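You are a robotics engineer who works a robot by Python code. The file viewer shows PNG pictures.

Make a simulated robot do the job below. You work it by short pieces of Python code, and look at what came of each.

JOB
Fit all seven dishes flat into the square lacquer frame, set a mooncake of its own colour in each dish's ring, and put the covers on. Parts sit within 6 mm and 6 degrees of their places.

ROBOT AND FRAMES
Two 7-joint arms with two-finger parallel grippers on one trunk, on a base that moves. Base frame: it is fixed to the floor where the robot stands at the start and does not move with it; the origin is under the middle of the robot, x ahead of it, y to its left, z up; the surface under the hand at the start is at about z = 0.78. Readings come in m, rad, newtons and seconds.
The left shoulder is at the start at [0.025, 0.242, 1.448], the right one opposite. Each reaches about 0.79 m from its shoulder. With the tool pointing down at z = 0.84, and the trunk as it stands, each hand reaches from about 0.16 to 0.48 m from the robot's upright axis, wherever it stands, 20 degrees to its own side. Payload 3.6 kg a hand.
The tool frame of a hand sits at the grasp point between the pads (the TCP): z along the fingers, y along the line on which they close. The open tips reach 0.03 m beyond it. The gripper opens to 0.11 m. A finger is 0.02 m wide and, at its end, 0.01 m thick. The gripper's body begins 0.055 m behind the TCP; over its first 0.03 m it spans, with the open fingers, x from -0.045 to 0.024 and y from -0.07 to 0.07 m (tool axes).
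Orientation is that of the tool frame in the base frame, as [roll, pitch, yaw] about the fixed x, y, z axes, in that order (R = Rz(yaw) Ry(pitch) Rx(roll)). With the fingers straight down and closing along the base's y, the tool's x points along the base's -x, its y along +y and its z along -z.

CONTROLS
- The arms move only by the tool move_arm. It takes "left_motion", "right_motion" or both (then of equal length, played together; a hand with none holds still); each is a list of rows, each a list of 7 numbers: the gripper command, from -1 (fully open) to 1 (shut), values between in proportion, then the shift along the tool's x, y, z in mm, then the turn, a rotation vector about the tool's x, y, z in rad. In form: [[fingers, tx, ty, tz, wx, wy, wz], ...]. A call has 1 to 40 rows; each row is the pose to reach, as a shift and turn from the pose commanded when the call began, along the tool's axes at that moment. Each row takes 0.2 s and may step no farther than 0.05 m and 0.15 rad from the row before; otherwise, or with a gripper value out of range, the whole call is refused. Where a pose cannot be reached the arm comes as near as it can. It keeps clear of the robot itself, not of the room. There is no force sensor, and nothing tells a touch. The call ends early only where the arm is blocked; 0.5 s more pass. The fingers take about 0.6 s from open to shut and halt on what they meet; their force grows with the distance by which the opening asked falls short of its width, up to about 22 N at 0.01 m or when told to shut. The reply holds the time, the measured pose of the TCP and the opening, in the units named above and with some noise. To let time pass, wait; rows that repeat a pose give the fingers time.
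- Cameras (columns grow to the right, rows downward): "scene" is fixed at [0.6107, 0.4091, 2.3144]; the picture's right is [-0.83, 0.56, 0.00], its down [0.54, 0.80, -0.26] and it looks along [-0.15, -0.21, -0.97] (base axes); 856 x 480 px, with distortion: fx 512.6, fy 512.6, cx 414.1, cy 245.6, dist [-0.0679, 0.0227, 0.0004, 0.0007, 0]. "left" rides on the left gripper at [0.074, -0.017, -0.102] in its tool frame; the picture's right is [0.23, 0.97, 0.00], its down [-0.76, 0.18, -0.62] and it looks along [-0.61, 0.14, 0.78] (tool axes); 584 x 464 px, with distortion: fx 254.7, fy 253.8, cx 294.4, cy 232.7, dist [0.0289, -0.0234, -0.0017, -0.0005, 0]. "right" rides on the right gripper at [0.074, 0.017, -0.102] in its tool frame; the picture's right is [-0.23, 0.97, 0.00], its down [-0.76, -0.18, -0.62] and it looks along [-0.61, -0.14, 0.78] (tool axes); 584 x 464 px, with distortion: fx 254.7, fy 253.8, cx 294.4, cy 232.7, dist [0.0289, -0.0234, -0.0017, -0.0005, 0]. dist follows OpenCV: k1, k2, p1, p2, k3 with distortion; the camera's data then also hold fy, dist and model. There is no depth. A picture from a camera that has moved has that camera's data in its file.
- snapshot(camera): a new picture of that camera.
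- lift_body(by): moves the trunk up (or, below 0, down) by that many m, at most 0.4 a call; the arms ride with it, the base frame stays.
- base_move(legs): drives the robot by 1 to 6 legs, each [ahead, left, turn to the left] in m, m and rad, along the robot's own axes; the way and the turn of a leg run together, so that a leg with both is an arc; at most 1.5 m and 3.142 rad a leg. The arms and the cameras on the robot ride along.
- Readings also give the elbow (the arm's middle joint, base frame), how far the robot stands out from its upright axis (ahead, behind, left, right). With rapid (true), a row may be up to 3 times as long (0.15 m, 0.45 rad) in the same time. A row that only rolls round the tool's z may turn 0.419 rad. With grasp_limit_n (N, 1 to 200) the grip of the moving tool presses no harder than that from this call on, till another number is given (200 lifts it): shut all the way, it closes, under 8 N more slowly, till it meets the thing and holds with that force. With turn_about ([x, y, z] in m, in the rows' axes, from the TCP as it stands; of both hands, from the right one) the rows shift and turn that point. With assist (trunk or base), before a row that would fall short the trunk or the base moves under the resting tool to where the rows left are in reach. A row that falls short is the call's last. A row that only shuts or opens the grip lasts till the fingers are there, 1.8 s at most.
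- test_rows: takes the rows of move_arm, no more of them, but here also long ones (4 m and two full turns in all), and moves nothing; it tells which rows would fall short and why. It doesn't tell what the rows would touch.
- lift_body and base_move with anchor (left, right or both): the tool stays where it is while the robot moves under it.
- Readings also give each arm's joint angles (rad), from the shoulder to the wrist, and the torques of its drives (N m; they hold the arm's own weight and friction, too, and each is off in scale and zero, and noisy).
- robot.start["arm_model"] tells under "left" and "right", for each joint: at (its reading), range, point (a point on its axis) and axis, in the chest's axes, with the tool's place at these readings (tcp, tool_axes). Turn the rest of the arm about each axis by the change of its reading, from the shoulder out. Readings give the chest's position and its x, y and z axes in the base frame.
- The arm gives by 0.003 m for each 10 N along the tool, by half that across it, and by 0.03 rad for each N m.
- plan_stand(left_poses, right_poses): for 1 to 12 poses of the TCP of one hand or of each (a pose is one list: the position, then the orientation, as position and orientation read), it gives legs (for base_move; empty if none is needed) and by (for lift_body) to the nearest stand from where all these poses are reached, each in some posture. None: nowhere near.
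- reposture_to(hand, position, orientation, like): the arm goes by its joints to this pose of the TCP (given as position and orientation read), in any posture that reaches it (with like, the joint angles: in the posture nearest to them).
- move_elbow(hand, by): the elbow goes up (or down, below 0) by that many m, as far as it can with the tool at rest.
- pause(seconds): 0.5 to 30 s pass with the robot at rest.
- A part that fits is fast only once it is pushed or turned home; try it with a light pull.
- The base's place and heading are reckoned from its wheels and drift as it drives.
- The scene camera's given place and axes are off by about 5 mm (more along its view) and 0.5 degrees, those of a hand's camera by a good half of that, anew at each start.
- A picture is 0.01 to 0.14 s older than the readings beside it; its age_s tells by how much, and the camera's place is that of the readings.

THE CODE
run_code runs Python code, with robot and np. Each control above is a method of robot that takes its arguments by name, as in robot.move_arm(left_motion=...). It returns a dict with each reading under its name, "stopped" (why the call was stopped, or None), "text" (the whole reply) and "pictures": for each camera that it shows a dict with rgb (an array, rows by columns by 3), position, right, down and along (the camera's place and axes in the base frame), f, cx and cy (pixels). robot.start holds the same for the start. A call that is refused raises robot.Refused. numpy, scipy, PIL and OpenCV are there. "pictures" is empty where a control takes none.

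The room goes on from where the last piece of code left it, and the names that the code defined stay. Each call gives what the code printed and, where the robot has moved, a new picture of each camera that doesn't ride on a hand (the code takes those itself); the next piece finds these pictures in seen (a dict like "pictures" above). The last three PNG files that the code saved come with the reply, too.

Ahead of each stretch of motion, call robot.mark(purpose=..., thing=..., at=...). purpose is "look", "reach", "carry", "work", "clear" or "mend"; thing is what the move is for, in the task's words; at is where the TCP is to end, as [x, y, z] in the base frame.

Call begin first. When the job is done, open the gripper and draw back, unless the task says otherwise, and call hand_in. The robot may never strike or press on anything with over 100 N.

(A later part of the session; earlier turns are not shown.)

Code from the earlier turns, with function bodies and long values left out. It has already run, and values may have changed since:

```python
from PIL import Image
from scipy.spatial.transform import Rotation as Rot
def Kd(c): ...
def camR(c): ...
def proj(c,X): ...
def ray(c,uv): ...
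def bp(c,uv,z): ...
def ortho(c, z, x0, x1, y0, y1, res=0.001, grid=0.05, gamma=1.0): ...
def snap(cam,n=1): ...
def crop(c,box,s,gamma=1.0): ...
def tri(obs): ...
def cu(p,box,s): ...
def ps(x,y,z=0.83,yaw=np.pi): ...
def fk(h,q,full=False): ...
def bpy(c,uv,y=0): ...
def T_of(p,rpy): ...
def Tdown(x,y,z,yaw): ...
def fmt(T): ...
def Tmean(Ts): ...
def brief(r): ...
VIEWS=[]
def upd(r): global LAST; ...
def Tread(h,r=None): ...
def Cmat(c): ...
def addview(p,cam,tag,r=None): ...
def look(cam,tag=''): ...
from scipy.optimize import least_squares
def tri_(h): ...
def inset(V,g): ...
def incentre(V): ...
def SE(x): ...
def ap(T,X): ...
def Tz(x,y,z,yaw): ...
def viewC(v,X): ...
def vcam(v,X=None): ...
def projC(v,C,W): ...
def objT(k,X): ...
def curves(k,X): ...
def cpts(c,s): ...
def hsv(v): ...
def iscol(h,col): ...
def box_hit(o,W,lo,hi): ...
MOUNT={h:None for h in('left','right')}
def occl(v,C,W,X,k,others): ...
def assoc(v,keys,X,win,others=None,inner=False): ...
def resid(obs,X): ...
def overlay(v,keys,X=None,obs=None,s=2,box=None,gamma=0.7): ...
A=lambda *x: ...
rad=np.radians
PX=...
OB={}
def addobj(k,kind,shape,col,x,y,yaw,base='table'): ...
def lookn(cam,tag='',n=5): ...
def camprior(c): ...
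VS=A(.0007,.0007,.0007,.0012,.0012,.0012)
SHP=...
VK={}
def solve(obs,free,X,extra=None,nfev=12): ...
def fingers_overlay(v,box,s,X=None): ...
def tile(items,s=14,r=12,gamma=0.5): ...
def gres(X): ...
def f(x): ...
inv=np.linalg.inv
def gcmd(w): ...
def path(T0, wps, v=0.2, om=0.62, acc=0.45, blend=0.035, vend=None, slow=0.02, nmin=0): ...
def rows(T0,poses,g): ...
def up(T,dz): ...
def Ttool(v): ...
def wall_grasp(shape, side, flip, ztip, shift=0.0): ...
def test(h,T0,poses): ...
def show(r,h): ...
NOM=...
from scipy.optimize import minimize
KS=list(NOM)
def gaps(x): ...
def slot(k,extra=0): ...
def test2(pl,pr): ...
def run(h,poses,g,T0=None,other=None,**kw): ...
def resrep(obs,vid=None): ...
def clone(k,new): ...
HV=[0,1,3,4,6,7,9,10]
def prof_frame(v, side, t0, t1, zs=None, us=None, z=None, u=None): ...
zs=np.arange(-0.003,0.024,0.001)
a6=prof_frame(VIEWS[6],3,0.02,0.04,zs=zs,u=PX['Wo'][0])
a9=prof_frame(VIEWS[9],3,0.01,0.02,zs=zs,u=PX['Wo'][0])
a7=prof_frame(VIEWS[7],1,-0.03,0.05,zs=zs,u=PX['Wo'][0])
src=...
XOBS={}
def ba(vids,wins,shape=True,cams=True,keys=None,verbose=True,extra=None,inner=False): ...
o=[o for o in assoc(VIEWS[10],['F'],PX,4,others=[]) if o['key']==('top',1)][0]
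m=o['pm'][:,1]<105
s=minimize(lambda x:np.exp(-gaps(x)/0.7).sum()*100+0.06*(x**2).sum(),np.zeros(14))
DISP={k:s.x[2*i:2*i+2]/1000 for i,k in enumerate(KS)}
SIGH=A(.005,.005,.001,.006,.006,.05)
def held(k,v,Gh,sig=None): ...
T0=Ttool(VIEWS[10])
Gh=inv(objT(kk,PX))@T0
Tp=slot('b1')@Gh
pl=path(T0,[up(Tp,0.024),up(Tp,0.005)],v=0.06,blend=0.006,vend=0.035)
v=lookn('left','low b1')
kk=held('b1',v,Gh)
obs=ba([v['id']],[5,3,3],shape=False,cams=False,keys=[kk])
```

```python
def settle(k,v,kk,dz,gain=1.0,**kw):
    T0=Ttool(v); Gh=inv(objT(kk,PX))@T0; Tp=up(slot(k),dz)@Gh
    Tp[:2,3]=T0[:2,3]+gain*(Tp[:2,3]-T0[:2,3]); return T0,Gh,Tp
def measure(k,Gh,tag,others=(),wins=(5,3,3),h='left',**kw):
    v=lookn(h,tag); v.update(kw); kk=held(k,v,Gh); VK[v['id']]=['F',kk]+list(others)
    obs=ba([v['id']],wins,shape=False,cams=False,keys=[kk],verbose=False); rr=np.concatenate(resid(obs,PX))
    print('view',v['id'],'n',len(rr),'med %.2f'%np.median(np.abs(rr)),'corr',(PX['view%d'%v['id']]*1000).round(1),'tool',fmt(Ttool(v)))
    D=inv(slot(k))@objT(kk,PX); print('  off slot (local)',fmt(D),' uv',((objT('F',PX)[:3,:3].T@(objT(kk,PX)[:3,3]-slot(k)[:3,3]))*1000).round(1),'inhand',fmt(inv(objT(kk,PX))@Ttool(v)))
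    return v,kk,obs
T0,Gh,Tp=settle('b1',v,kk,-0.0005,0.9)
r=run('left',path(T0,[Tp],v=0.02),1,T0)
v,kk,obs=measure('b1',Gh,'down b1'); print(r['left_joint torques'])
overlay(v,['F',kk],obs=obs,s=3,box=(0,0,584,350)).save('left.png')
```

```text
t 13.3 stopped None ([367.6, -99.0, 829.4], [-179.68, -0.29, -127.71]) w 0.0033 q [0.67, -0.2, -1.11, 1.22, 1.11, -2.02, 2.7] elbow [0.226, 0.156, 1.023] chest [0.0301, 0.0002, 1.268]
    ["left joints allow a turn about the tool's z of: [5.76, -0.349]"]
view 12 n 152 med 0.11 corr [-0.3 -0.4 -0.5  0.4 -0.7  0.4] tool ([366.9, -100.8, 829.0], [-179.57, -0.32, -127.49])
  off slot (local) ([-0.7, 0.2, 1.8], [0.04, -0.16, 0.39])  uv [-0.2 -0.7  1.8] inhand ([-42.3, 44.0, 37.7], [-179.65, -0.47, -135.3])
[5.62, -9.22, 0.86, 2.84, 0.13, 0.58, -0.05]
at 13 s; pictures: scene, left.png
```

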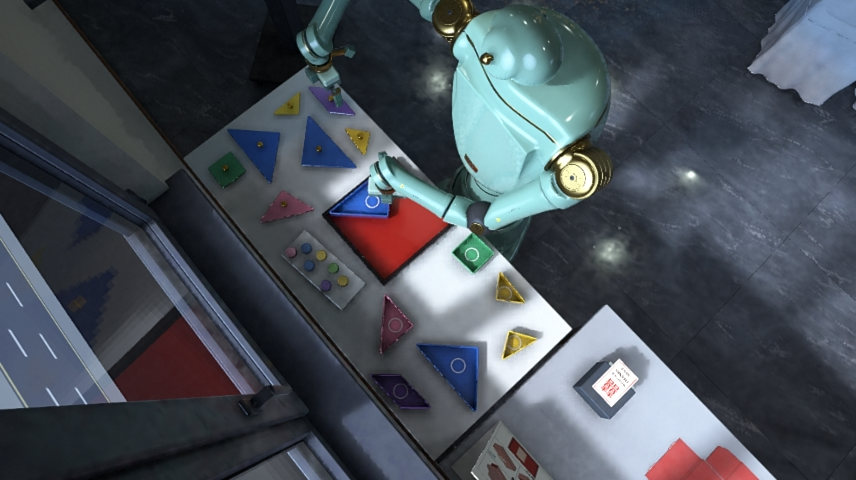

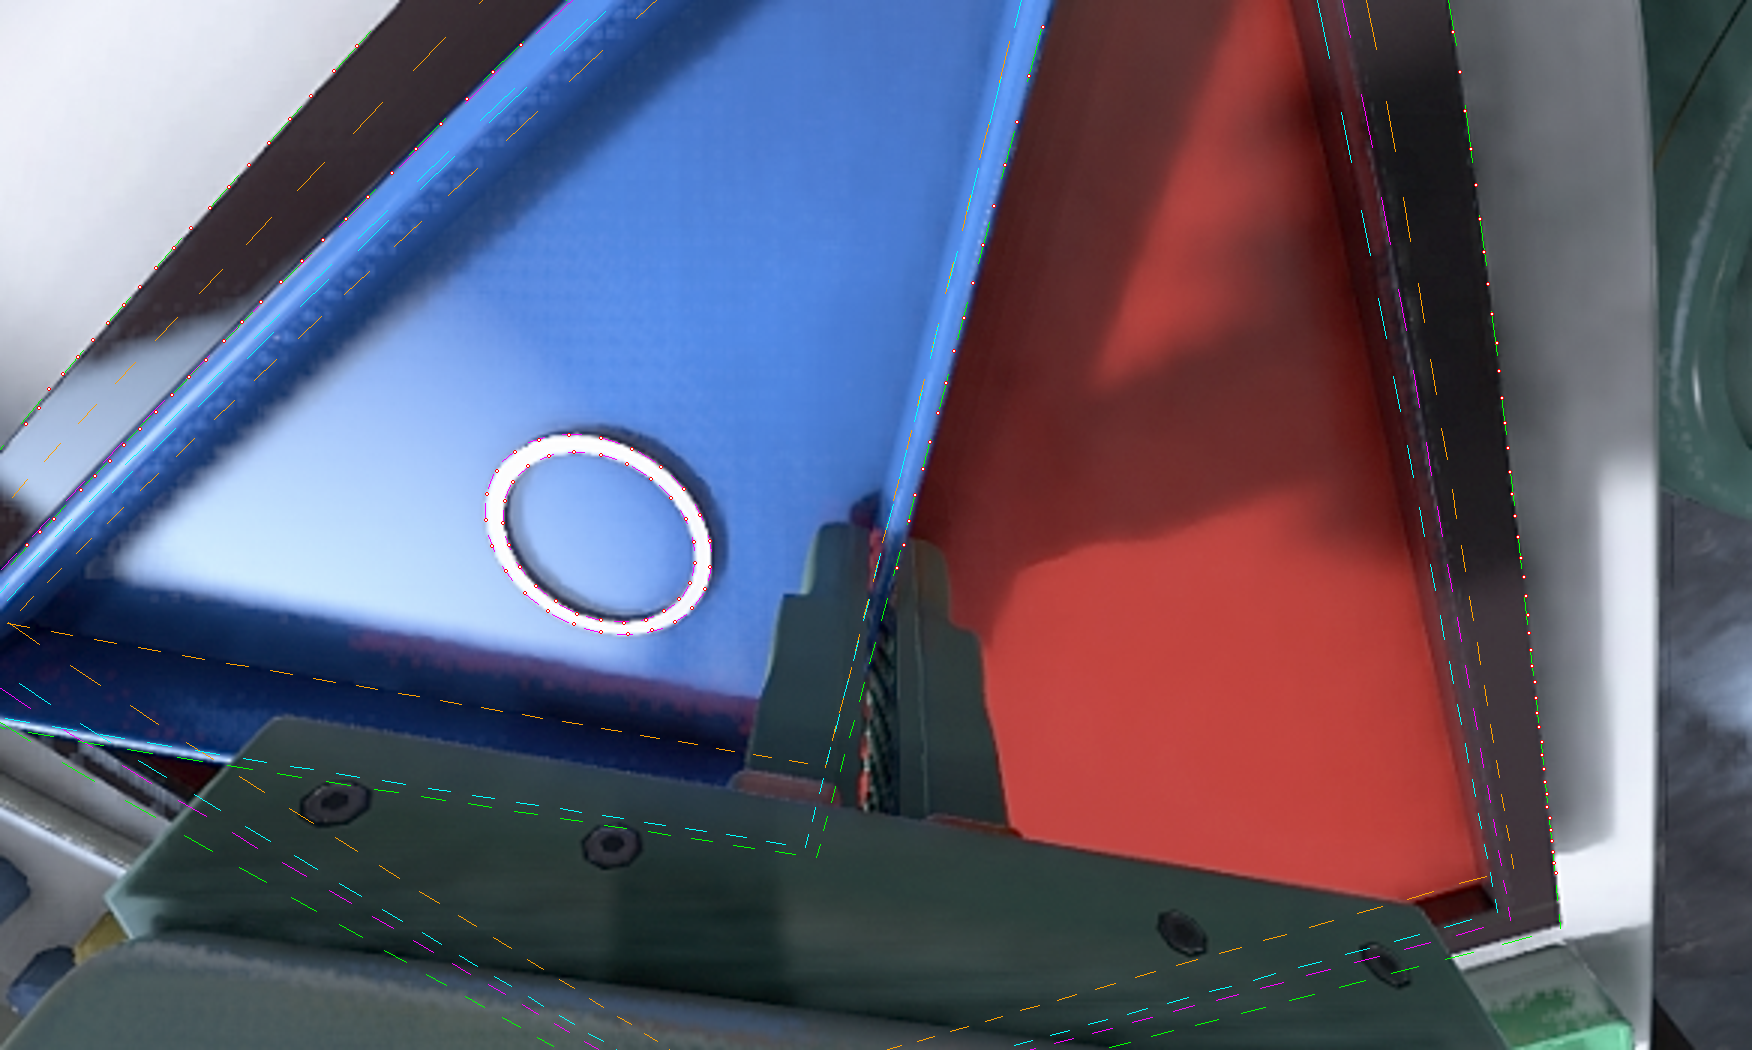

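```python
PX['fb']=A(0.011)
def placed(k,kk):
    T=objT(kk,PX); n=k+'P'; OB[n]=dict(OB[k],base='frame'); PX[n]=A(T[0,3],T[1,3],np.arctan2(T[1,0],T[0,0])); return n
placed('b1',kk); PL=['b1P']
def preview(h,T,keys,w=0.003,extra={}):
    v=dict(VIEWS[12] if h=='left' else VIEWS[7]); v.pop('_C',None); C=T@MOUNT[h]; v.update(position=C[:3,3],right=C[:3,0],down=C[:3,1],along=C[:3,2],id=-1)
    v['rgb']=(v['rgb']*0.25).astype(np.uint8); ks=list(keys)
    for k,Tk in extra.items(): OB['_'+k]=dict(OB[k],T0=Tk); PX['_'+k]=np.zeros(6); ks.append('_'+k)
    return overlay(v,ks,s=1)
im=Image.new('RGB',(1168,464)); T0=Ttool(v)
for i,flip in enumerate((False,True)):
    G=wall_grasp('L',1,flip,0.0085); Tg=objT('b2',PX)@G; Tp=slot('b2')@G
    mid=Tdown(0.42,0.2,0.88,rad(142) if flip else rad(-127))
    print(fmt(Tg),fmt(Tp),test('left',T0,[up(T0,.05),mid,up(Tg,.045),Tg,up(Tg,.07),up(Tp,.06),Tp]))
    im.paste(preview('left',up(Tp,0.035),['F','b1P'],extra={'b2':up(slot('b2'),0.035)}),(584*i,0))
im.save('left.png')
```

```text
([444.9, 473.5, 818.1], [-180.0, 0.0, -127.22]) ([444.9, -1.5, 829.1], [-180.0, 0.0, -127.57]) every row is in reach
([444.9, 473.5, 818.1], [180.0, 0.0, 52.78]) ([444.9, -1.5, 829.1], [180.0, 0.0, 52.43]) left hand would fall short: row 6, 7 (row 6: the arm would meet the robot's body; short by 0.165 m and 2.182 rad; another posture of the arm reaches the last pose; with assist the robot looks for a place from which the rows are in reach)
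at 13 s; pictures: scene, left.png
```

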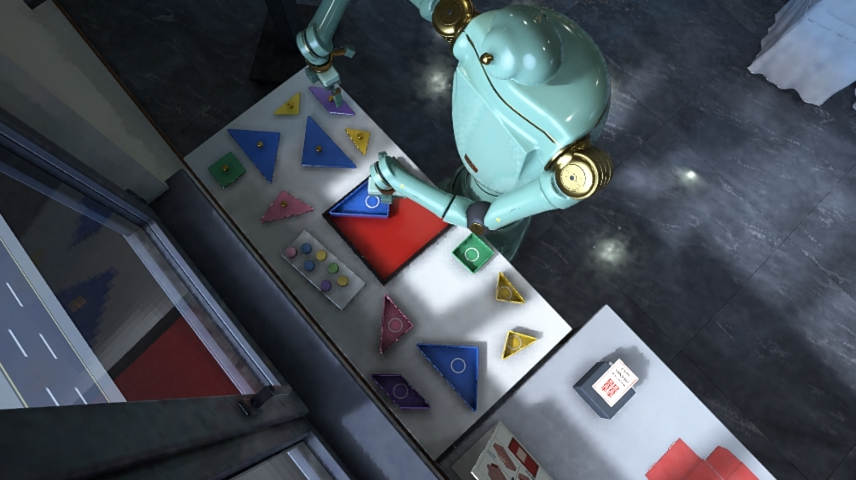

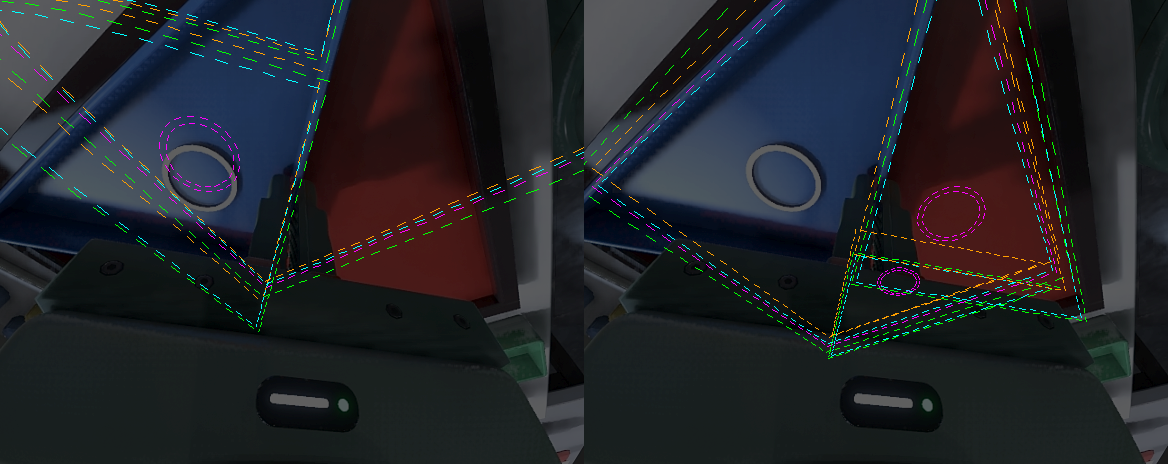

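```python
G=wall_grasp('L',1,False,0.0085); Tg=objT('b2',PX)@G; T0=Ttool(v)
robot.mark(purpose='clear',thing='large blue dish',at=up(T0,0.05)[:3,3].tolist())
def release(h,w,T0=None):
    r=upd(robot.move_arm(**{h+'_motion':[[gcmd(w),0,0,0,0,0,0]]})); show(r,h); return r
release('left',0.024)
vv=lookn('left','released b1'); VK[vv['id']]=['F','b1P']; ba([vv['id']],[4,3],shape=False,cams=False,keys=['b1P']); print(fmt(inv(slot('b1'))@objT('b1P',PX)))
T0=Ttool(vv)
robot.mark(purpose='reach',thing='second large blue dish',at=Tg[:3,3].tolist())
pl=path(T0,[up(T0,0.06),up(Tg,0.065),up(Tg,0.042)],v=0.22,blend=0.028)
r=run('left',pl,gcmd(0.024),T0)
v=lookn('left','hover b2'); print(v['id'],fmt(Ttool(v)),fmt(Tg)); overlay(v,['b2','pu','pk','y2']).save('left.png')
```

```text
t 14.0 stopped None ([366.4, -100.5, 824.9], [-179.68, -0.23, -127.54]) w 0.024 q [0.67, -0.2, -1.12, 1.2, 1.1, -2.0, 2.69] elbow [0.224, 0.153, 1.022] chest [0.031, -0.0004, 1.267]
    ["left joints allow a turn about the tool's z of: [5.76, -0.349]"]
view 13 left 145 med|r| 0.10 [ 0.1 -2.8  0.3  1.4  0.4  0.3]
b1P [ 414.8 -138.9] 7.77 sd [0.2 0.1] 0.08
([-0.9, -0.1, 0.0], [0.0, 0.0, 0.34])
t 17.7 stopped None ([448.2, 474.8, 860.3], [-179.74, -0.46, -127.77]) w 0.0241 q [0.46, 0.78, -0.26, 1.32, 1.45, -1.93, 1.54] elbow [0.16, 0.455, 1.066] chest [0.0313, -0.0005, 1.2675]
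    ["left joints allow a turn about the tool's z of: [4.538, -1.396]"]
14 ([448.6, 475.4, 860.0], [-179.64, -0.39, -127.63]) ([444.9, 473.5, 818.1], [-180.0, 0.0, -127.22])
at 18 s; pictures: scene, left.png
```

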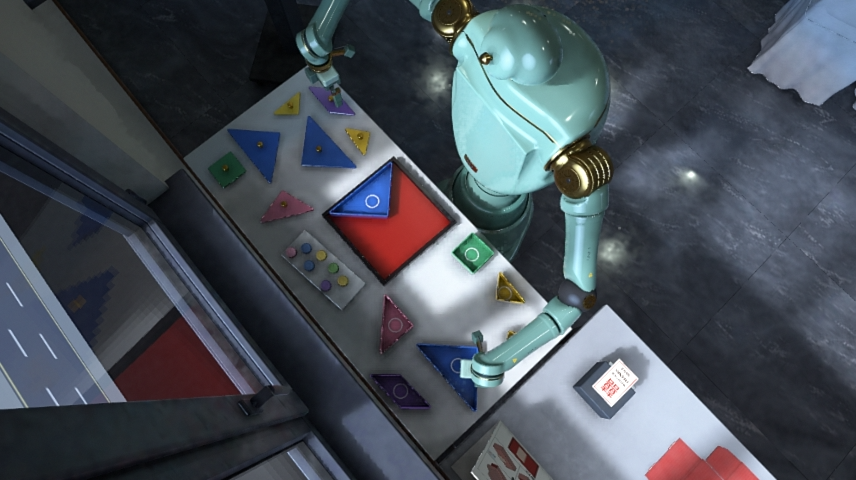

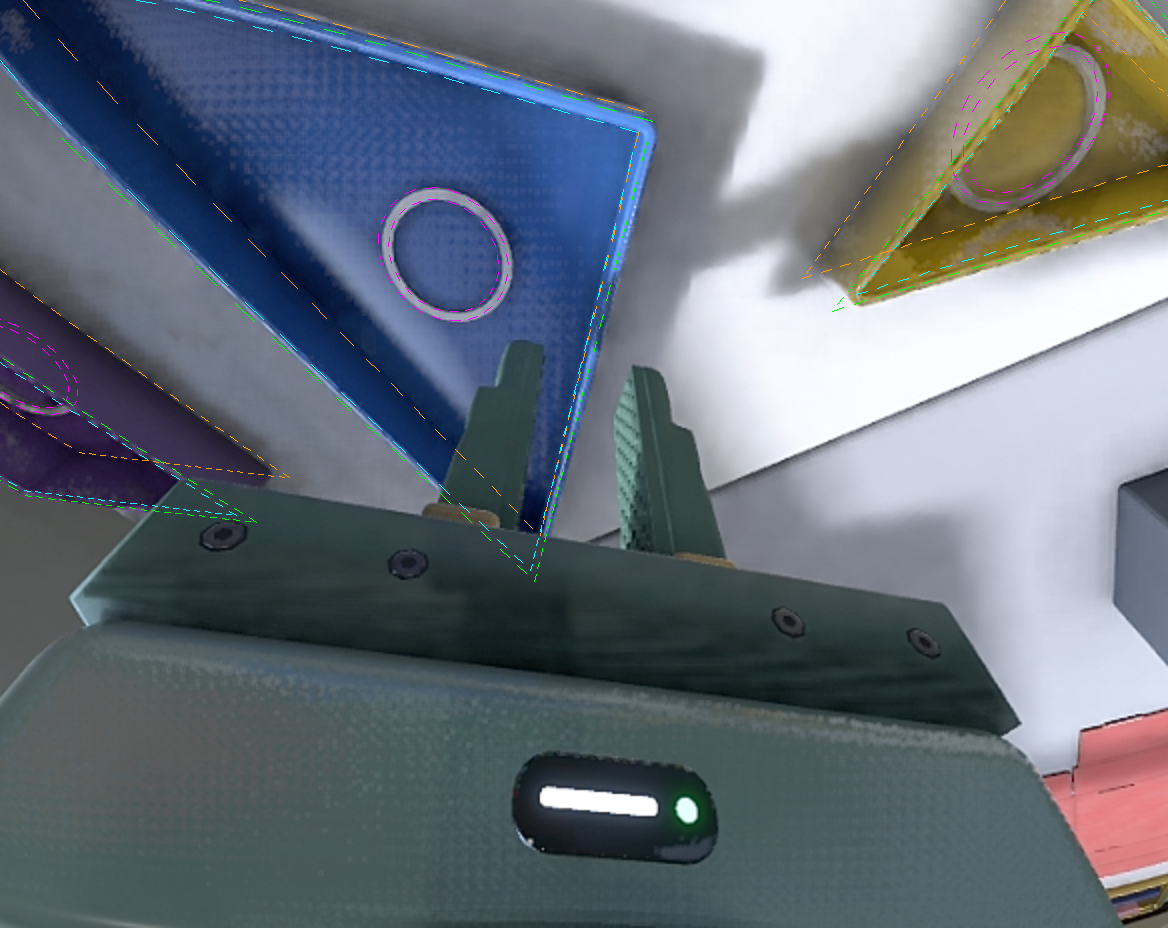

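```python
print(fmt(Ttool(VIEWS[13])))
VK[14]=['b2','y2','pu']; PX['pu']=A(0.661,0.4005,rad(-80)); VK[0]=list(set(VK[0]+['pu']))
ba([14],[7,5,4],shape=False,cams=False,keys=['y2'],verbose=False)
HV=[0,1,3,4,6,7,9,10,11,14]
obs=ba(HV,[4,3],extra=gres,verbose=True)
CH={'left':[np.eye(4)],'right':[np.eye(4)]}; CA={'left':[],'right':[]}   # chain of commanded poses, and measured poses along it
def note_pose(h,T): CA[h].append((CH[h][-1].copy(),T.copy()))
def Tcmd(h):
    def f(x):
        C0=CA[h][0][1]@inv(CA[h][0][0])@SE(x); o=[]
        for D,Tm in CA[h]:
            E=inv(Tm)@C0@D; o+=list(E[:3,3]/0.0012)+list(Rot.from_matrix(E[:3,:3]).as_rotvec()/0.005)
        return o
    x=least_squares(f,np.zeros(6),x_scale=1e-3).x; return CA[h][0][1]@inv(CA[h][0][0])@SE(x)@CH[h][-1]
def chain_reset(h): CH[h]=[np.eye(4)]; CA[h]=[]; note_pose(h,Tread(h))
def terr(h,T):
    C=Tcmd(h); return 'track err',np.r_[(T[:3,3]-C[:3,3])*1000,Rot.from_matrix(T[:3,:3]@C[:3,:3].T).as_rotvec()*1000].round(1).tolist()
def run(h,poses,g,T0=None,**kw):
    T0=Tcmd(h) if T0 is None else T0
    r=upd(robot.move_arm(**{h+'_motion':rows(T0,poses,g)},**kw)); show(r,h)
    if r['stopped'] or 'short' in r['text']: print('!!!',r['text']); chain_reset(h)
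    else: CH[h].append(CH[h][-1]@inv(T0)@poses[-1]); note_pose(h,Tread(h))
    return r
note_pose('left',Ttool(VIEWS[14])); note_pose('left',Tread('left')); note_pose('right',Ttool(VIEWS[7]))
T0=Ttool(VIEWS[14]); G=wall_grasp('L',1,False,0.0085); Tg=objT('b2',PX)@G
pl=path(T0,[up(Tg,0.028),Tg],v=0.1,blend=0.006,vend=0.05)
r=run('left',pl+[Tg],[gcmd(0.024)]*len(pl)+[1],T0)
v=lookn('left','grip b2'); VK[v['id']]=[clone('b2','b2_g'),'y2','pu']
obs=ba([v['id']],[7,4,3],shape=False,cams=False,keys=['b2_g']); note_pose('left',Ttool(v)); print(terr('left',Ttool(v)))
Gh=inv(objT('b2_g',PX))@Ttool(v); print(v['id'],fmt(Ttool(v)),fmt(Tg),fmt(Gh),fmt(G)); overlay(v,VK[v['id']],obs=obs).save('left.png')
```

```text
([366.6, -102.3, 824.2], [-179.78, -0.29, -127.51])
view 0 left 520 med|r| 0.14 [-0.7  0.6  0.  -0.2 -2.5 -0.1]
view 1 right 406 med|r| 0.12 [ 0.9  0.6  0.5 -0.5  0.1 -0.6]
view 3 left 234 med|r| 0.17 [ 0.6 -0.3  0.6 -0.1 -0.2 -1.2]
view 4 right 399 med|r| 0.14 [ 1.1 -1.2 -0.3  1.2 -0.   0.1]
view 6 left 166 med|r| 0.29 [ 0.2  0.1 -0.9  0.1  1.7  1.3]
view 7 right 401 med|r| 0.14 [-0.9 -0.3 -0.3 -0.1  0.6  0.4]
view 9 left 156 med|r| 0.26 [-0.5 -0.9  0.1 -0.5  1.1  2. ]
view 10 left 141 med|r| 0.10 [-0.4 -0.2  0.1  0.2 -0.4 -0.1]
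view 11 left 153 med|r| 0.11 [-0.8 -0.3 -0.1  0.3 -0.6 -0.1]
view 14 left 141 med|r| 0.45 [-0.4  0.2 -0.9  0.1  0.3 -1.3]
F [402.4 -48.9] -82.57 sd [0.4 0.3] 0.06
b1 [356.4 249.3] -80.26 sd [0.5 0.5] 0.15
b1_0 [379.7 284.4] -82.52 sd [0.4 0.4] 0.08
b1_g [358.  251.4] -80.06 sd [0.5 0.4] 0.12
b1_h10 [ 0.17 -1.58  0.19  3.58  0.42 -6.82] sd [0.47 0.33 0.68 4.08 4.62 1.88]
b1_h11 [ 0.27 -1.2   0.2   2.52  2.24  0.22] sd [0.53 0.35 0.7  4.08 4.59 1.84]
b2 [492.8 437.2] 97.6 sd [0.5 0.5] 0.09
cbA [ 449.6 -376.6] -82.6 sd [0.6 0.6] 0.1
cbB [ 617.8 -497. ] 96.29 sd [0.9 0.8] 0.47
cpk [ 652.1 -267. ] 159.56 sd [0.9 0.8] 0.29
cpu [ 331.6 -511.5] -85.69 sd [0.6 0.7] 0.1
cyA [ 329.9 -337.8] 90.57 sd [0.5 0.5] 0.15
cyB [ 457.5 -572. ] 10.41 sd [0.7 0.9] 0.26
pk [575.1 230.1] 52.02 sd [0.5 0.4] 0.25
pu [660.9 401.4] -77.2 sd [0.7 0.6] 1.09
y2 [305.3 479.4] 174.63 sd [0.6 0.6] 0.27
cam_left [ 2.5   0.43 -2.69 -5.95  0.25 -8.17] sd [0.16 0.44 0.64 1.18 0.9  0.9 ]
cam_right [-0.79 -2.04 -1.86  1.98 -4.1   5.58] sd [0.2  0.45 0.64 1.3  1.15 0.97]
z0 [779.59] sd [0.7]
a [66.61] sd [0.21]
g [0.66] sd [0.18]
H [29.77] sd [0.24]
rz [5.36] sd [0.18]
ro [21.61] sd [0.05]
ri [18.33] sd [0.05]
Wo [150.4] sd [0.19]
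Wi [136.48] sd [0.19]
fh [21.87] sd [0.28]
gc [1.39] sd [0.12]
ch [8.82] sd [0.63]
plug [7.36] sd [0.61]
grip [  9.69  30.72  55.92  23.25 -63.29  46.27  25.37] sd [0.12 0.71 0.25 0.47 0.7  0.41 0.23]
fc [2.18] sd [0.66]
t 19.4 stopped None ([444.3, 473.6, 816.8], [179.91, 0.23, -127.43]) w 0.0031 q [0.44, 0.73, -0.28, 1.22, 1.32, -1.79, 1.44] elbow [0.159, 0.443, 1.05] chest [0.031, -0.0006, 1.2675]
    ["left joints allow a turn about the tool's z of: [4.363, -2.967]"]
view 15 left 101 med|r| 0.32 [-1.3  1.1 -1.6 -0.5 -0.4 -0.5]
b2_g [495.  437.6] 97.17 sd [0.2 0.2] 0.12
('track err', [0.5, -0.5, 0.0, 1.0, -0.0, 3.1])
15 ([444.9, 473.2, 817.5], [179.89, 0.11, -127.24]) ([444.6, 474.0, 818.1], [-180.0, 0.0, -127.4]) ([41.5, 45.3, 38.0], [179.89, 0.11, 135.59]) ([42.9, 42.9, 38.5], [180.0, 0.0, 135.0])
at 19 s; pictures: scene, left.png
```

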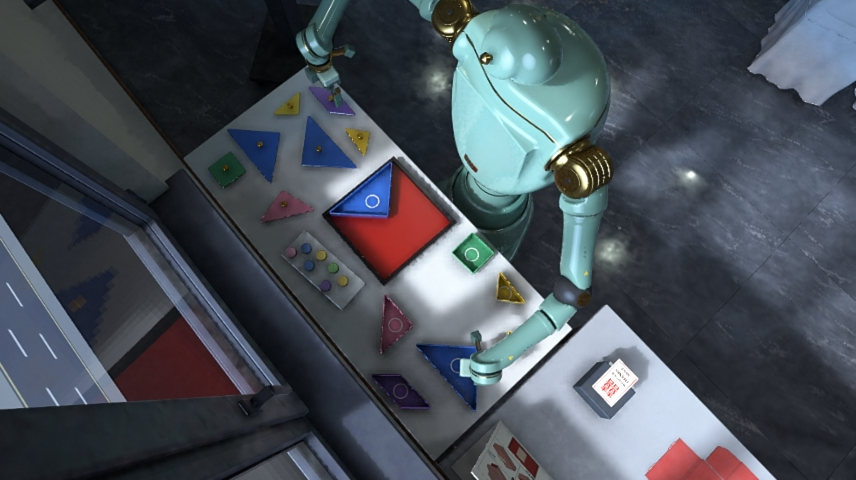

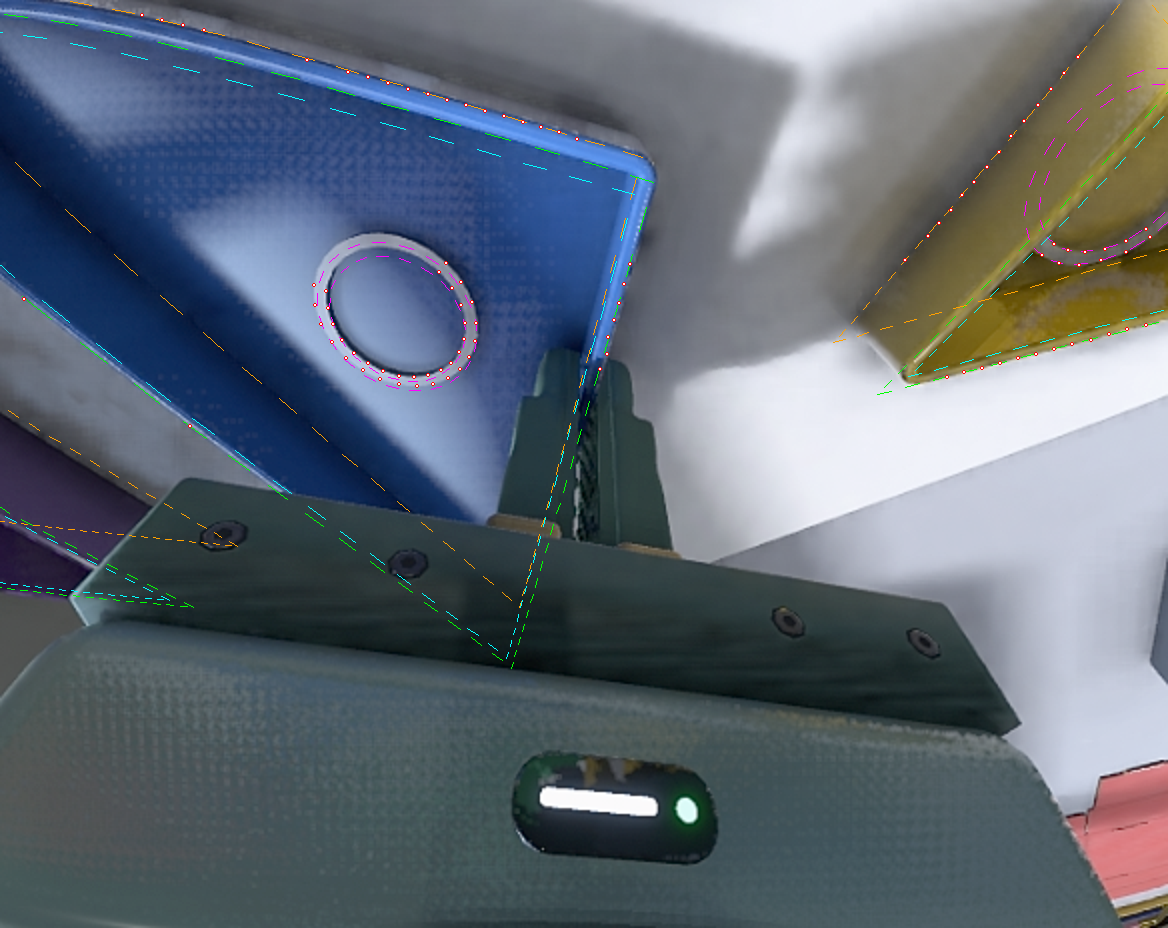

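```python
src=src.replace("if nm=='bot' and o['base']=='frame': continue","if nm=='bot' and (o['base']=='frame' or (inner and o['kind']=='dish')): continue")
src=src.replace("                elif not inner:\n","                else:\n")
exec(src)
PX['t']=A(0.0032); SHP['t']=(0.0032,0.0005)
for i in (3,6,9,10,11,12,13,14,15): VIEWS[i]['inner']=True
PX['b2_g']=PX['b2'].copy(); PX['view15']=np.zeros(6)
HV=[0,1,3,4,6,7,9,10,11,14,15]
obs=ba(HV,[6,4,3,3],extra=gres,verbose=True); resrep(obs,14); resrep(obs,15); resrep(obs,6)
overlay(VIEWS[15],VK[15],obs=obs,s=3,box=(0,0,584,330)).save('left.png'); overlay(VIEWS[14],VK[14],obs=obs,s=3,box=(0,0,584,330)).save('right.png')
```

```text
view 0 left 520 med|r| 0.14 [-0.7  0.4 -0.1 -0.1 -2.1 -0.1]
view 1 right 405 med|r| 0.13 [ 1.   0.6  0.4 -0.7  0.1 -0.7]
view 3 left 238 med|r| 0.15 [ 0.5 -0.7  0.  -0.1  0.3 -1. ]
view 4 right 398 med|r| 0.14 [ 1.3 -1.2 -0.4  1.1 -0.2  0.1]
view 6 left 238 med|r| 0.22 [ 0.2  0.4 -0.3 -0.1 -0.1  0.8]
view 7 right 409 med|r| 0.14 [-0.9 -0.3 -0.2 -0.1  0.7  0.3]
view 9 left 174 med|r| 0.25 [-0.2 -0.6  0.5 -0.9  0.8  0.5]
view 10 left 140 med|r| 0.08 [-0.4  0.  -0.3 -0.  -0.1  0.1]
view 11 left 155 med|r| 0.09 [-0.7 -0.4 -0.4  0.2 -0.4 -0.2]
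view 14 left 195 med|r| 0.20 [-0.3 -0.5 -0.2  0.5  1.  -0. ]
view 15 left 151 med|r| 0.24 [ 0.2  0.5 -0.   0.9 -0.3 -0.5]
F [402.3 -49. ] -82.53 sd [0.4 0.3] 0.06
b1 [356.9 248.9] -79.94 sd [0.4 0.4] 0.12
b1_0 [379.1 284. ] -82.48 sd [0.4 0.3] 0.07
b1_g [358.7 251.5] -79.87 sd [0.5 0.4] 0.11
b1_h10 [ 0.1  -1.46  0.34  3.26 -0.5  -5.88] sd [0.47 0.33 0.68 4.09 4.59 1.84]
b1_h11 [ 0.05 -1.19  0.12  2.11  1.27  1.44] sd [0.52 0.35 0.71 4.1  4.56 1.82]
b2 [491.8 436.5] 97.66 sd [0.4 0.4] 0.08
b2_g [492.  436.3] 97.51 sd [0.5 0.5] 0.12
cbA [ 449.8 -376.5] -82.58 sd [0.6 0.5] 0.1
cbB [ 618.2 -496.9] 96.36 sd [0.9 0.8] 0.45
cpk [ 652.3 -267.1] 159.74 sd [0.9 0.8] 0.27
cpu [ 331.8 -511.6] -85.67 sd [0.6 0.7] 0.1
cyA [ 330.1 -337.8] 90.6 sd [0.5 0.4] 0.15
cyB [ 457.8 -571.9] 10.48 sd [0.7 0.8] 0.26
pk [574.3 230.1] 52.22 sd [0.5 0.4] 0.26
pu [660. 401.] -77.75 sd [0.6 0.5] 0.57
y2 [306.  478.9] 174.56 sd [0.5 0.5] 0.15
cam_left [ 2.55  0.55 -2.17 -4.35  0.01 -9.25] sd [0.15 0.44 0.64 0.99 0.83 0.86]
cam_right [-0.88 -1.99 -1.37  2.6  -3.7   5.26] sd [0.2  0.45 0.64 1.27 1.14 0.96]
z0 [779.7] sd [0.68]
a [66.78] sd [0.16]
g [0.81] sd [0.12]
H [29.39] sd [0.38]
rz [5.48] sd [0.4]
ro [21.49] sd [0.05]
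ri [18.3] sd [0.04]
Wo [150.21] sd [0.19]
Wi [136.3] sd [0.18]
fh [21.76] sd [0.28]
gc [1.47] sd [0.1]
ch [8.21] sd [0.6]
plug [6.79] sd [0.57]
grip [  9.65  30.75  55.76  23.31 -63.17  45.94  25.19] sd [0.12 0.72 0.24 0.46 0.72 0.4  0.23]
fc [2.67] sd [0.62]
t [2.5] sd [0.04]
  v14 b2 ('top', 0) 7 mean -0.06 rms 0.34
  v14 b2 ('top', 1) 14 mean -0.09 rms 0.30
  v14 b2 ('top', 2) 13 mean -0.19 rms 0.25
  v14 b2 ('in', 2) 20 mean -0.51 rms 0.59
  v14 b2 ('ro', 0) 24 mean -0.06 rms 0.14
  v14 b2 ('ri', 0) 24 mean 0.13 rms 0.19
  v14 y2 ('top', 0) 18 mean 0.07 rms 0.43
  v14 y2 ('top', 2) 17 mean 0.44 rms 0.71
  v14 y2 ('in', 2) 16 mean -0.05 rms 0.40
  v14 y2 ('ro', 0) 15 mean 0.05 rms 0.26
  v14 y2 ('ri', 0) 14 mean -0.03 rms 0.65
  v14 pu ('top', 0) 5 mean -0.39 rms 0.36
  v14 pu ('in', 0) 5 mean -0.83 rms 0.86
  v14 pu ('ri', 0) 3 mean 0.01 rms 1.26
  v15 b2_g ('top', 0) 3 mean -0.05 rms 0.10
  v15 b2_g ('top', 1) 7 mean 0.20 rms 0.22
  v15 b2_g ('top', 2) 19 mean -0.18 rms 0.35
  v15 b2_g ('in', 2) 22 mean -0.82 rms 0.86
  v15 b2_g ('ro', 0) 24 mean 0.01 rms 0.30
  v15 b2_g ('ri', 0) 24 mean 0.14 rms 0.29
  v15 y2 ('top', 0) 11 mean 0.09 rms 0.13
  v15 y2 ('top', 2) 15 mean -0.69 rms 1.08
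  v15 y2 ('in', 2) 14 mean -0.10 rms 0.34
  v15 y2 ('ro', 0) 6 mean -0.05 rms 0.11
  v15 y2 ('ri', 0) 6 mean 0.20 rms 0.29
  v6 b1 ('top', 0) 22 mean -0.35 rms 0.61
  v6 b1 ('top', 1) 31 mean 0.04 rms 0.18
  v6 b1 ('top', 2) 4 mean 0.96 rms 1.63
  v6 b1 ('in', 2) 19 mean 0.09 rms 0.88
  v6 b1 ('ro', 0) 24 mean -0.13 rms 0.26
  v6 b1 ('ri', 0) 24 mean 0.06 rms 0.49
  v6 b2 ('top', 1) 18 mean 0.35 rms 1.20
  v6 b2 ('top', 2) 18 mean 0.46 rms 0.46
  v6 b2 ('in', 1) 18 mean 0.24 rms 0.48
  v6 b2 ('in', 2) 12 mean 0.29 rms 0.39
  v6 b2 ('ro', 0) 24 mean 0.01 rms 0.15
  v6 b2 ('ri', 0) 24 mean 0.24 rms 0.26
at 19 s; pictures: left.png, right.png
```

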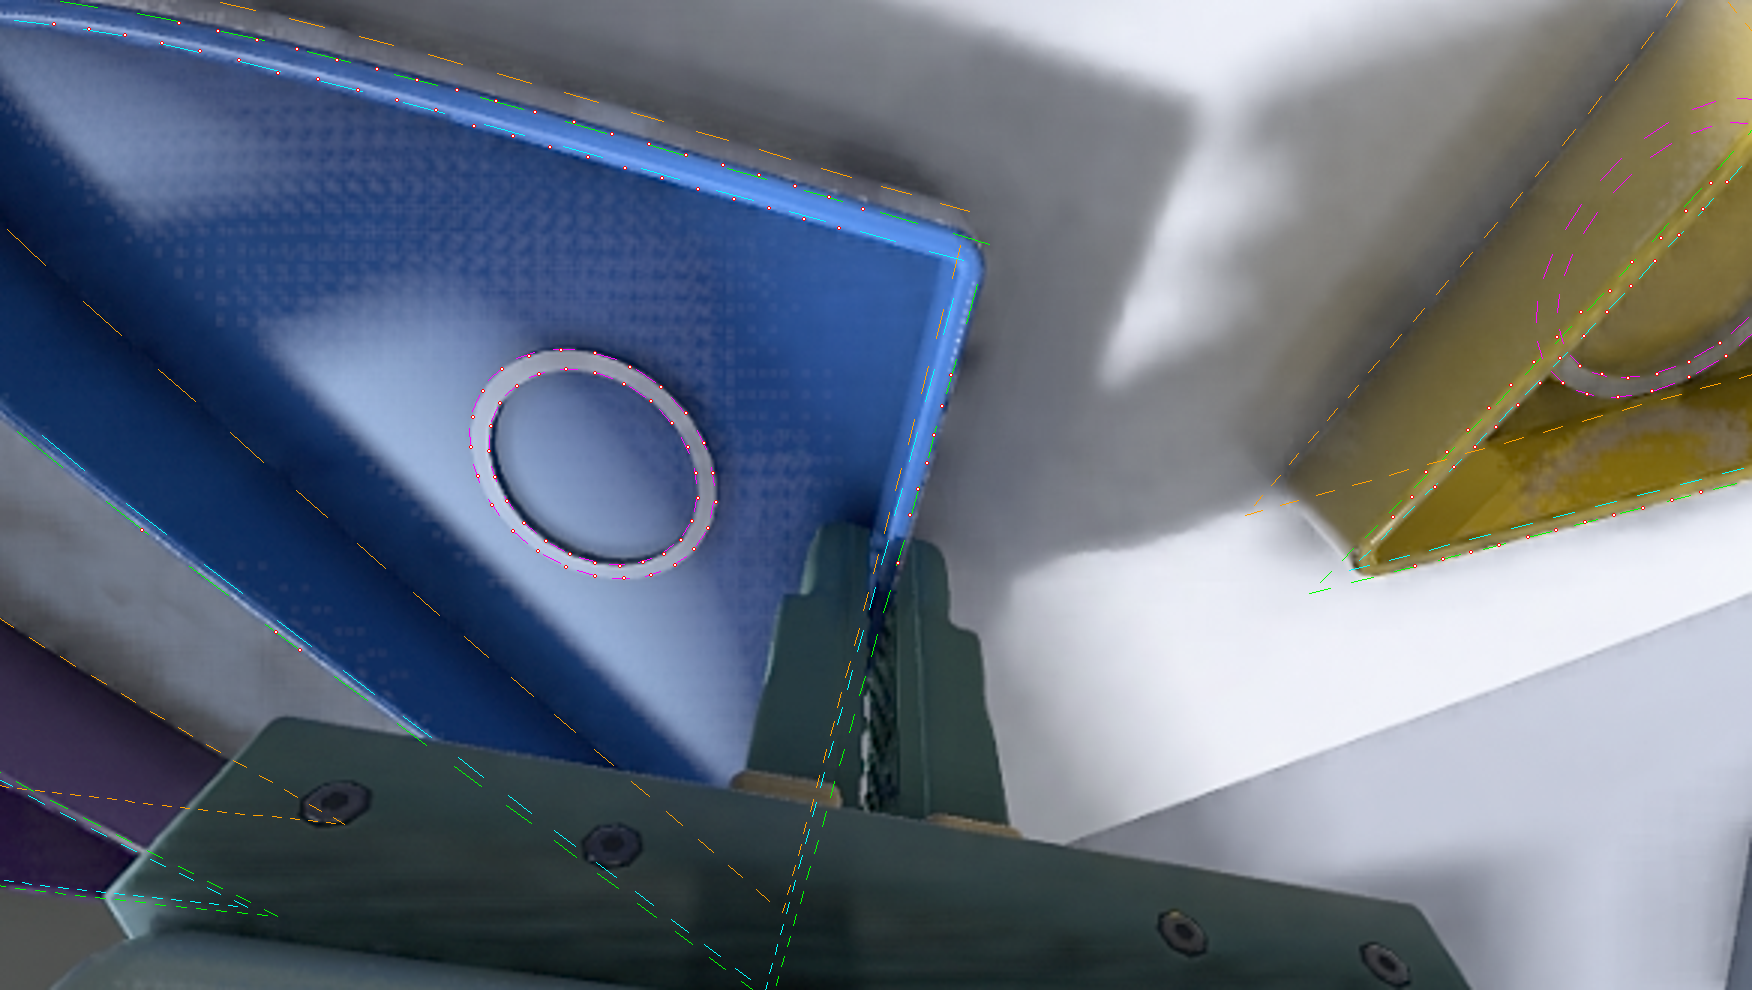

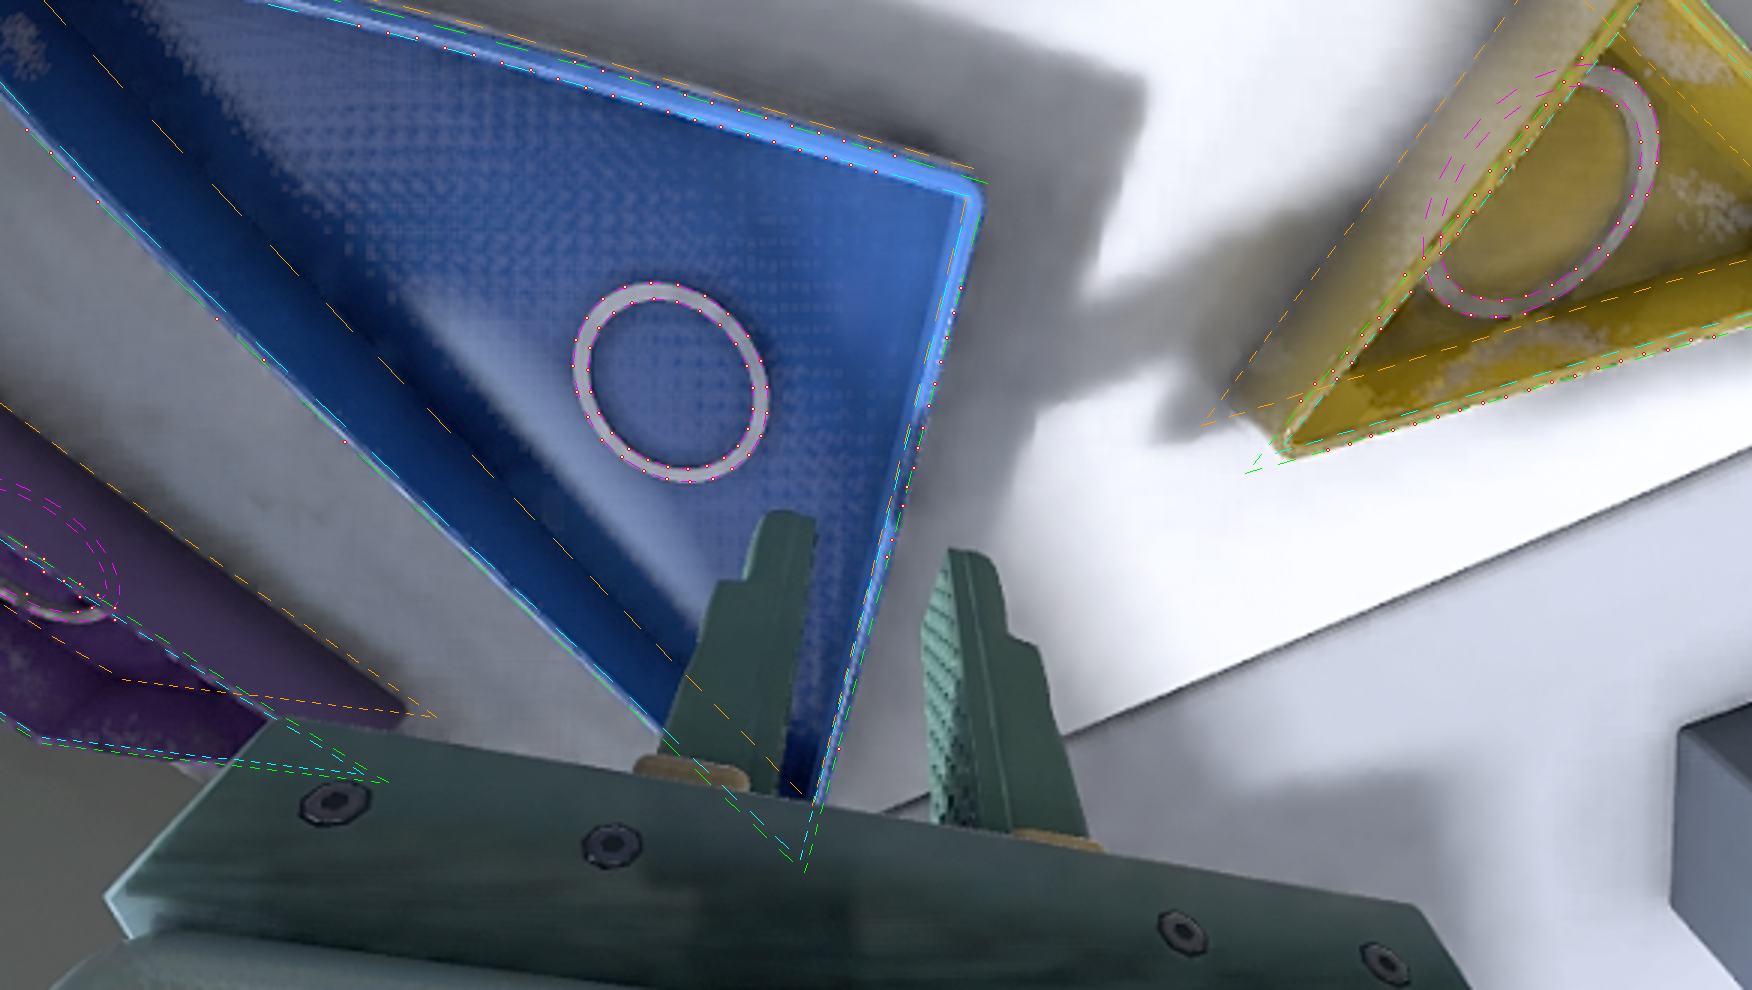

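```python
VK[12]=['F','b1P']; VK[13]=['F','b1P']; VIEWS[13]['VS']=VS*2
ba([12,13],[3,3],shape=False,cams=False,keys=['b1P'])
def relayout(verbose=True):
    global DISP
    TFi=inv(objT('F',PX)); fixed={}
    for k in KS:
        if k+'P' in PL:
            V,an=NOM[k]; D=TFi@objT(k+'P',PX); fixed[k]=(D[:2,3]-(np.mean(V,0)-2)*PX['a'][0])*1000
            if verbose: print(' placed',k,fixed[k].round(1),'rot %.2f'%((np.degrees(np.arctan2(D[1,0],D[0,0]))-an+180)%360-180))
    def full(x): return np.concatenate([fixed.get(k,x[2*i:2*i+2]) for i,k in enumerate(KS)])
    s=minimize(lambda x:np.exp(-gaps(full(x))/0.7).sum()*100+0.06*(x**2).sum(),np.zeros(14)); x=full(s.x)
    DISP={k:x[2*i:2*i+2]/1000 for i,k in enumerate(KS)}
    if verbose: print({k:(v*1000).round(1).tolist() for k,v in DISP.items()}); print(gaps(x).round(1))
relayout()
T0=Ttool(VIEWS[15]); Gh=inv(objT('b2_g',PX))@T0; Tp=slot('b2')@Gh; print(fmt(Gh))
robot.mark(purpose='carry',thing='second large blue dish',at=Tp[:3,3].tolist())
T0=Tcmd('left'); pl=path(T0,[up(T0,0.075),up(Tp,0.064),up(Tp,0.036)],v=0.2,blend=0.03); print(test('left',T0,pl))
r=run('left',pl,1,T0)
v,kk,obs=measure('b2',Gh,'hover slot b2',others=['b1P'],wins=(7,4,3),inner=True); note_pose('left',Ttool(v)); print(terr('left',Ttool(v)))
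overlay(v,VK[v['id']],obs=obs,s=3,box=(0,0,584,330)).save('left.png')
```

```text
view 12 left 153 med|r| 0.11 [ 0.3 -0.9 -0.2  0.4  0.1  0.5]
view 13 left 145 med|r| 0.10 [ 0.8 -2.8  0.4  1.1  0.4 -0.2]
b1P [ 414.  -138.8] 7.86 sd [0.1 0.1] 0.06
 placed b1 [ 1.5 -0. ] rot 0.40
{'b1': [1.5, -0.0], 'b2': [1.5, 1.3], 'pk': [-0.9, -0.9], 'y1': [0.9, -1.0], 'gr': [0.1, -0.2], 'y2': [-0.1, 1.2], 'pu': [-1.0, 1.4]}
[2.5 2.7 2.8 2.8 3.2 2.7 2.7 2.7 3.1 2.5 2.1 2.3 2.5 2.7 2.7 2.6]
([43.8, 42.9, 36.1], [179.9, 0.04, 135.24])
every row is in reach
t 23.1 stopped None ([443.7, -1.4, 858.2], [179.74, -0.06, -127.25]) w 0.0031 q [0.72, -0.02, -0.9, 1.32, 1.24, -2.17, 2.56] elbow [0.248, 0.215, 1.027] chest [0.0301, -0.0007, 1.2669]
    ["left joints allow a turn about the tool's z of: [5.585, -0.524]"]
view 16 n 158 med 0.12 corr [ 0.4 -0.3 -0.7  0.2  0.2  0. ] tool ([442.9, -1.3, 859.0], [179.76, -0.14, -127.14])
  off slot (local) ([0.1, 1.3, 31.9], [0.49, -0.2, 0.57])  uv [-0.1 -1.3 31.9] inhand ([44.0, 42.4, 35.9], [-179.75, 0.06, 134.83])
('track err', [-0.7, -0.2, -1.1, -5.1, 2.8, 2.8])
at 23 s; pictures: scene, left.png
```

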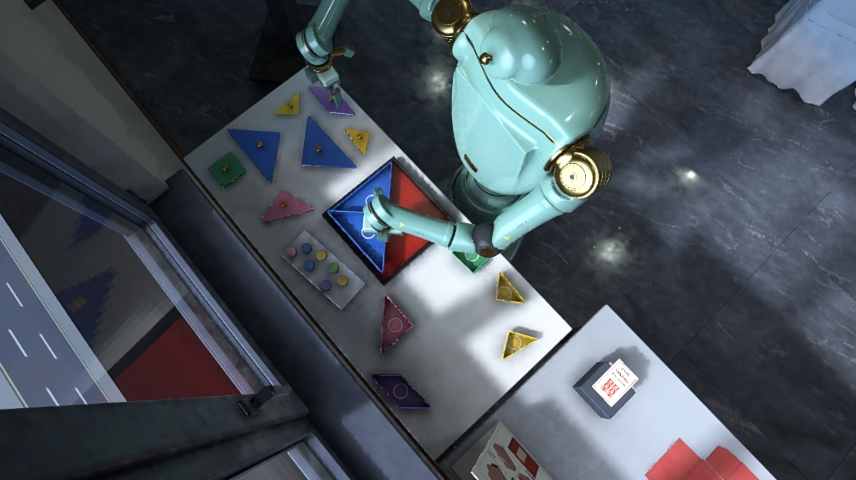

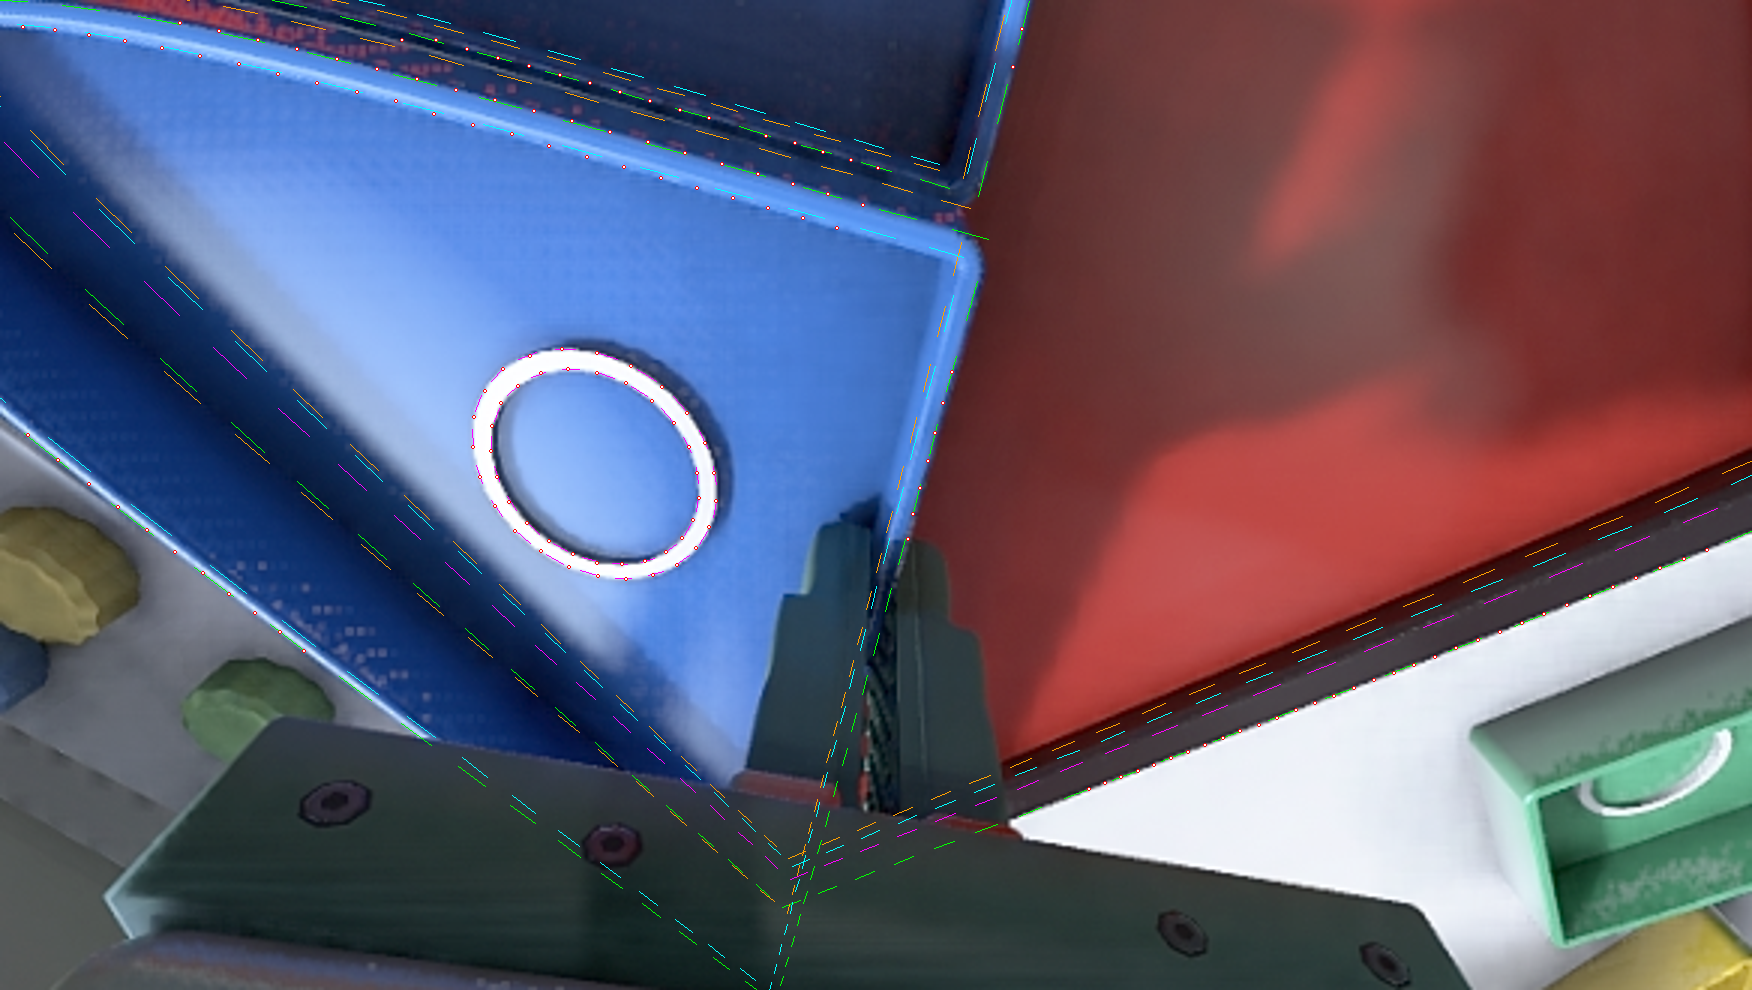

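```python
T0,Gh,Tp=settle('b2',v,kk,0.0)
pl=path(T0,[up(Tp,0.030),up(Tp,0.007)],v=0.05,blend=0.002,vend=0.035); print(len(pl))
r=run('left',pl,1,T0)
v,kk,obs=measure('b2',Gh,'low b2',others=['b1P'],wins=(5,3,3),inner=True); note_pose('left',Ttool(v)); print(terr('left',Ttool(v)))
overlay(v,VK[v['id']],obs=obs,s=3,box=(0,0,584,330)).save('left.png')
```

```text
4
t 24.3 stopped None ([445.4, -0.3, 832.7], [-179.79, 0.11, -127.94]) w 0.0031 q [0.71, -0.02, -0.93, 1.24, 1.15, -2.03, 2.46] elbow [0.248, 0.211, 1.025] chest [0.0299, -0.0007, 1.2669]
    ["left joints allow a turn about the tool's z of: [5.585, -0.698]"]
view 17 n 145 med 0.15 corr [ 1.4 -0.8 -1.9 -0.1  1.   0.2] tool ([443.8, -1.6, 833.3], [-179.95, 0.12, -127.7])
  off slot (local) ([-0.7, 0.5, 6.6], [0.17, -0.23, 0.16])  uv [ 0.7 -0.5  6.6] inhand ([44.0, 42.4, 35.7], [-179.67, 0.08, 134.68])
('track err', [-1.0, -1.1, -0.9, -2.6, 4.0, 3.0])
at 24 s; pictures: scene, left.png
```

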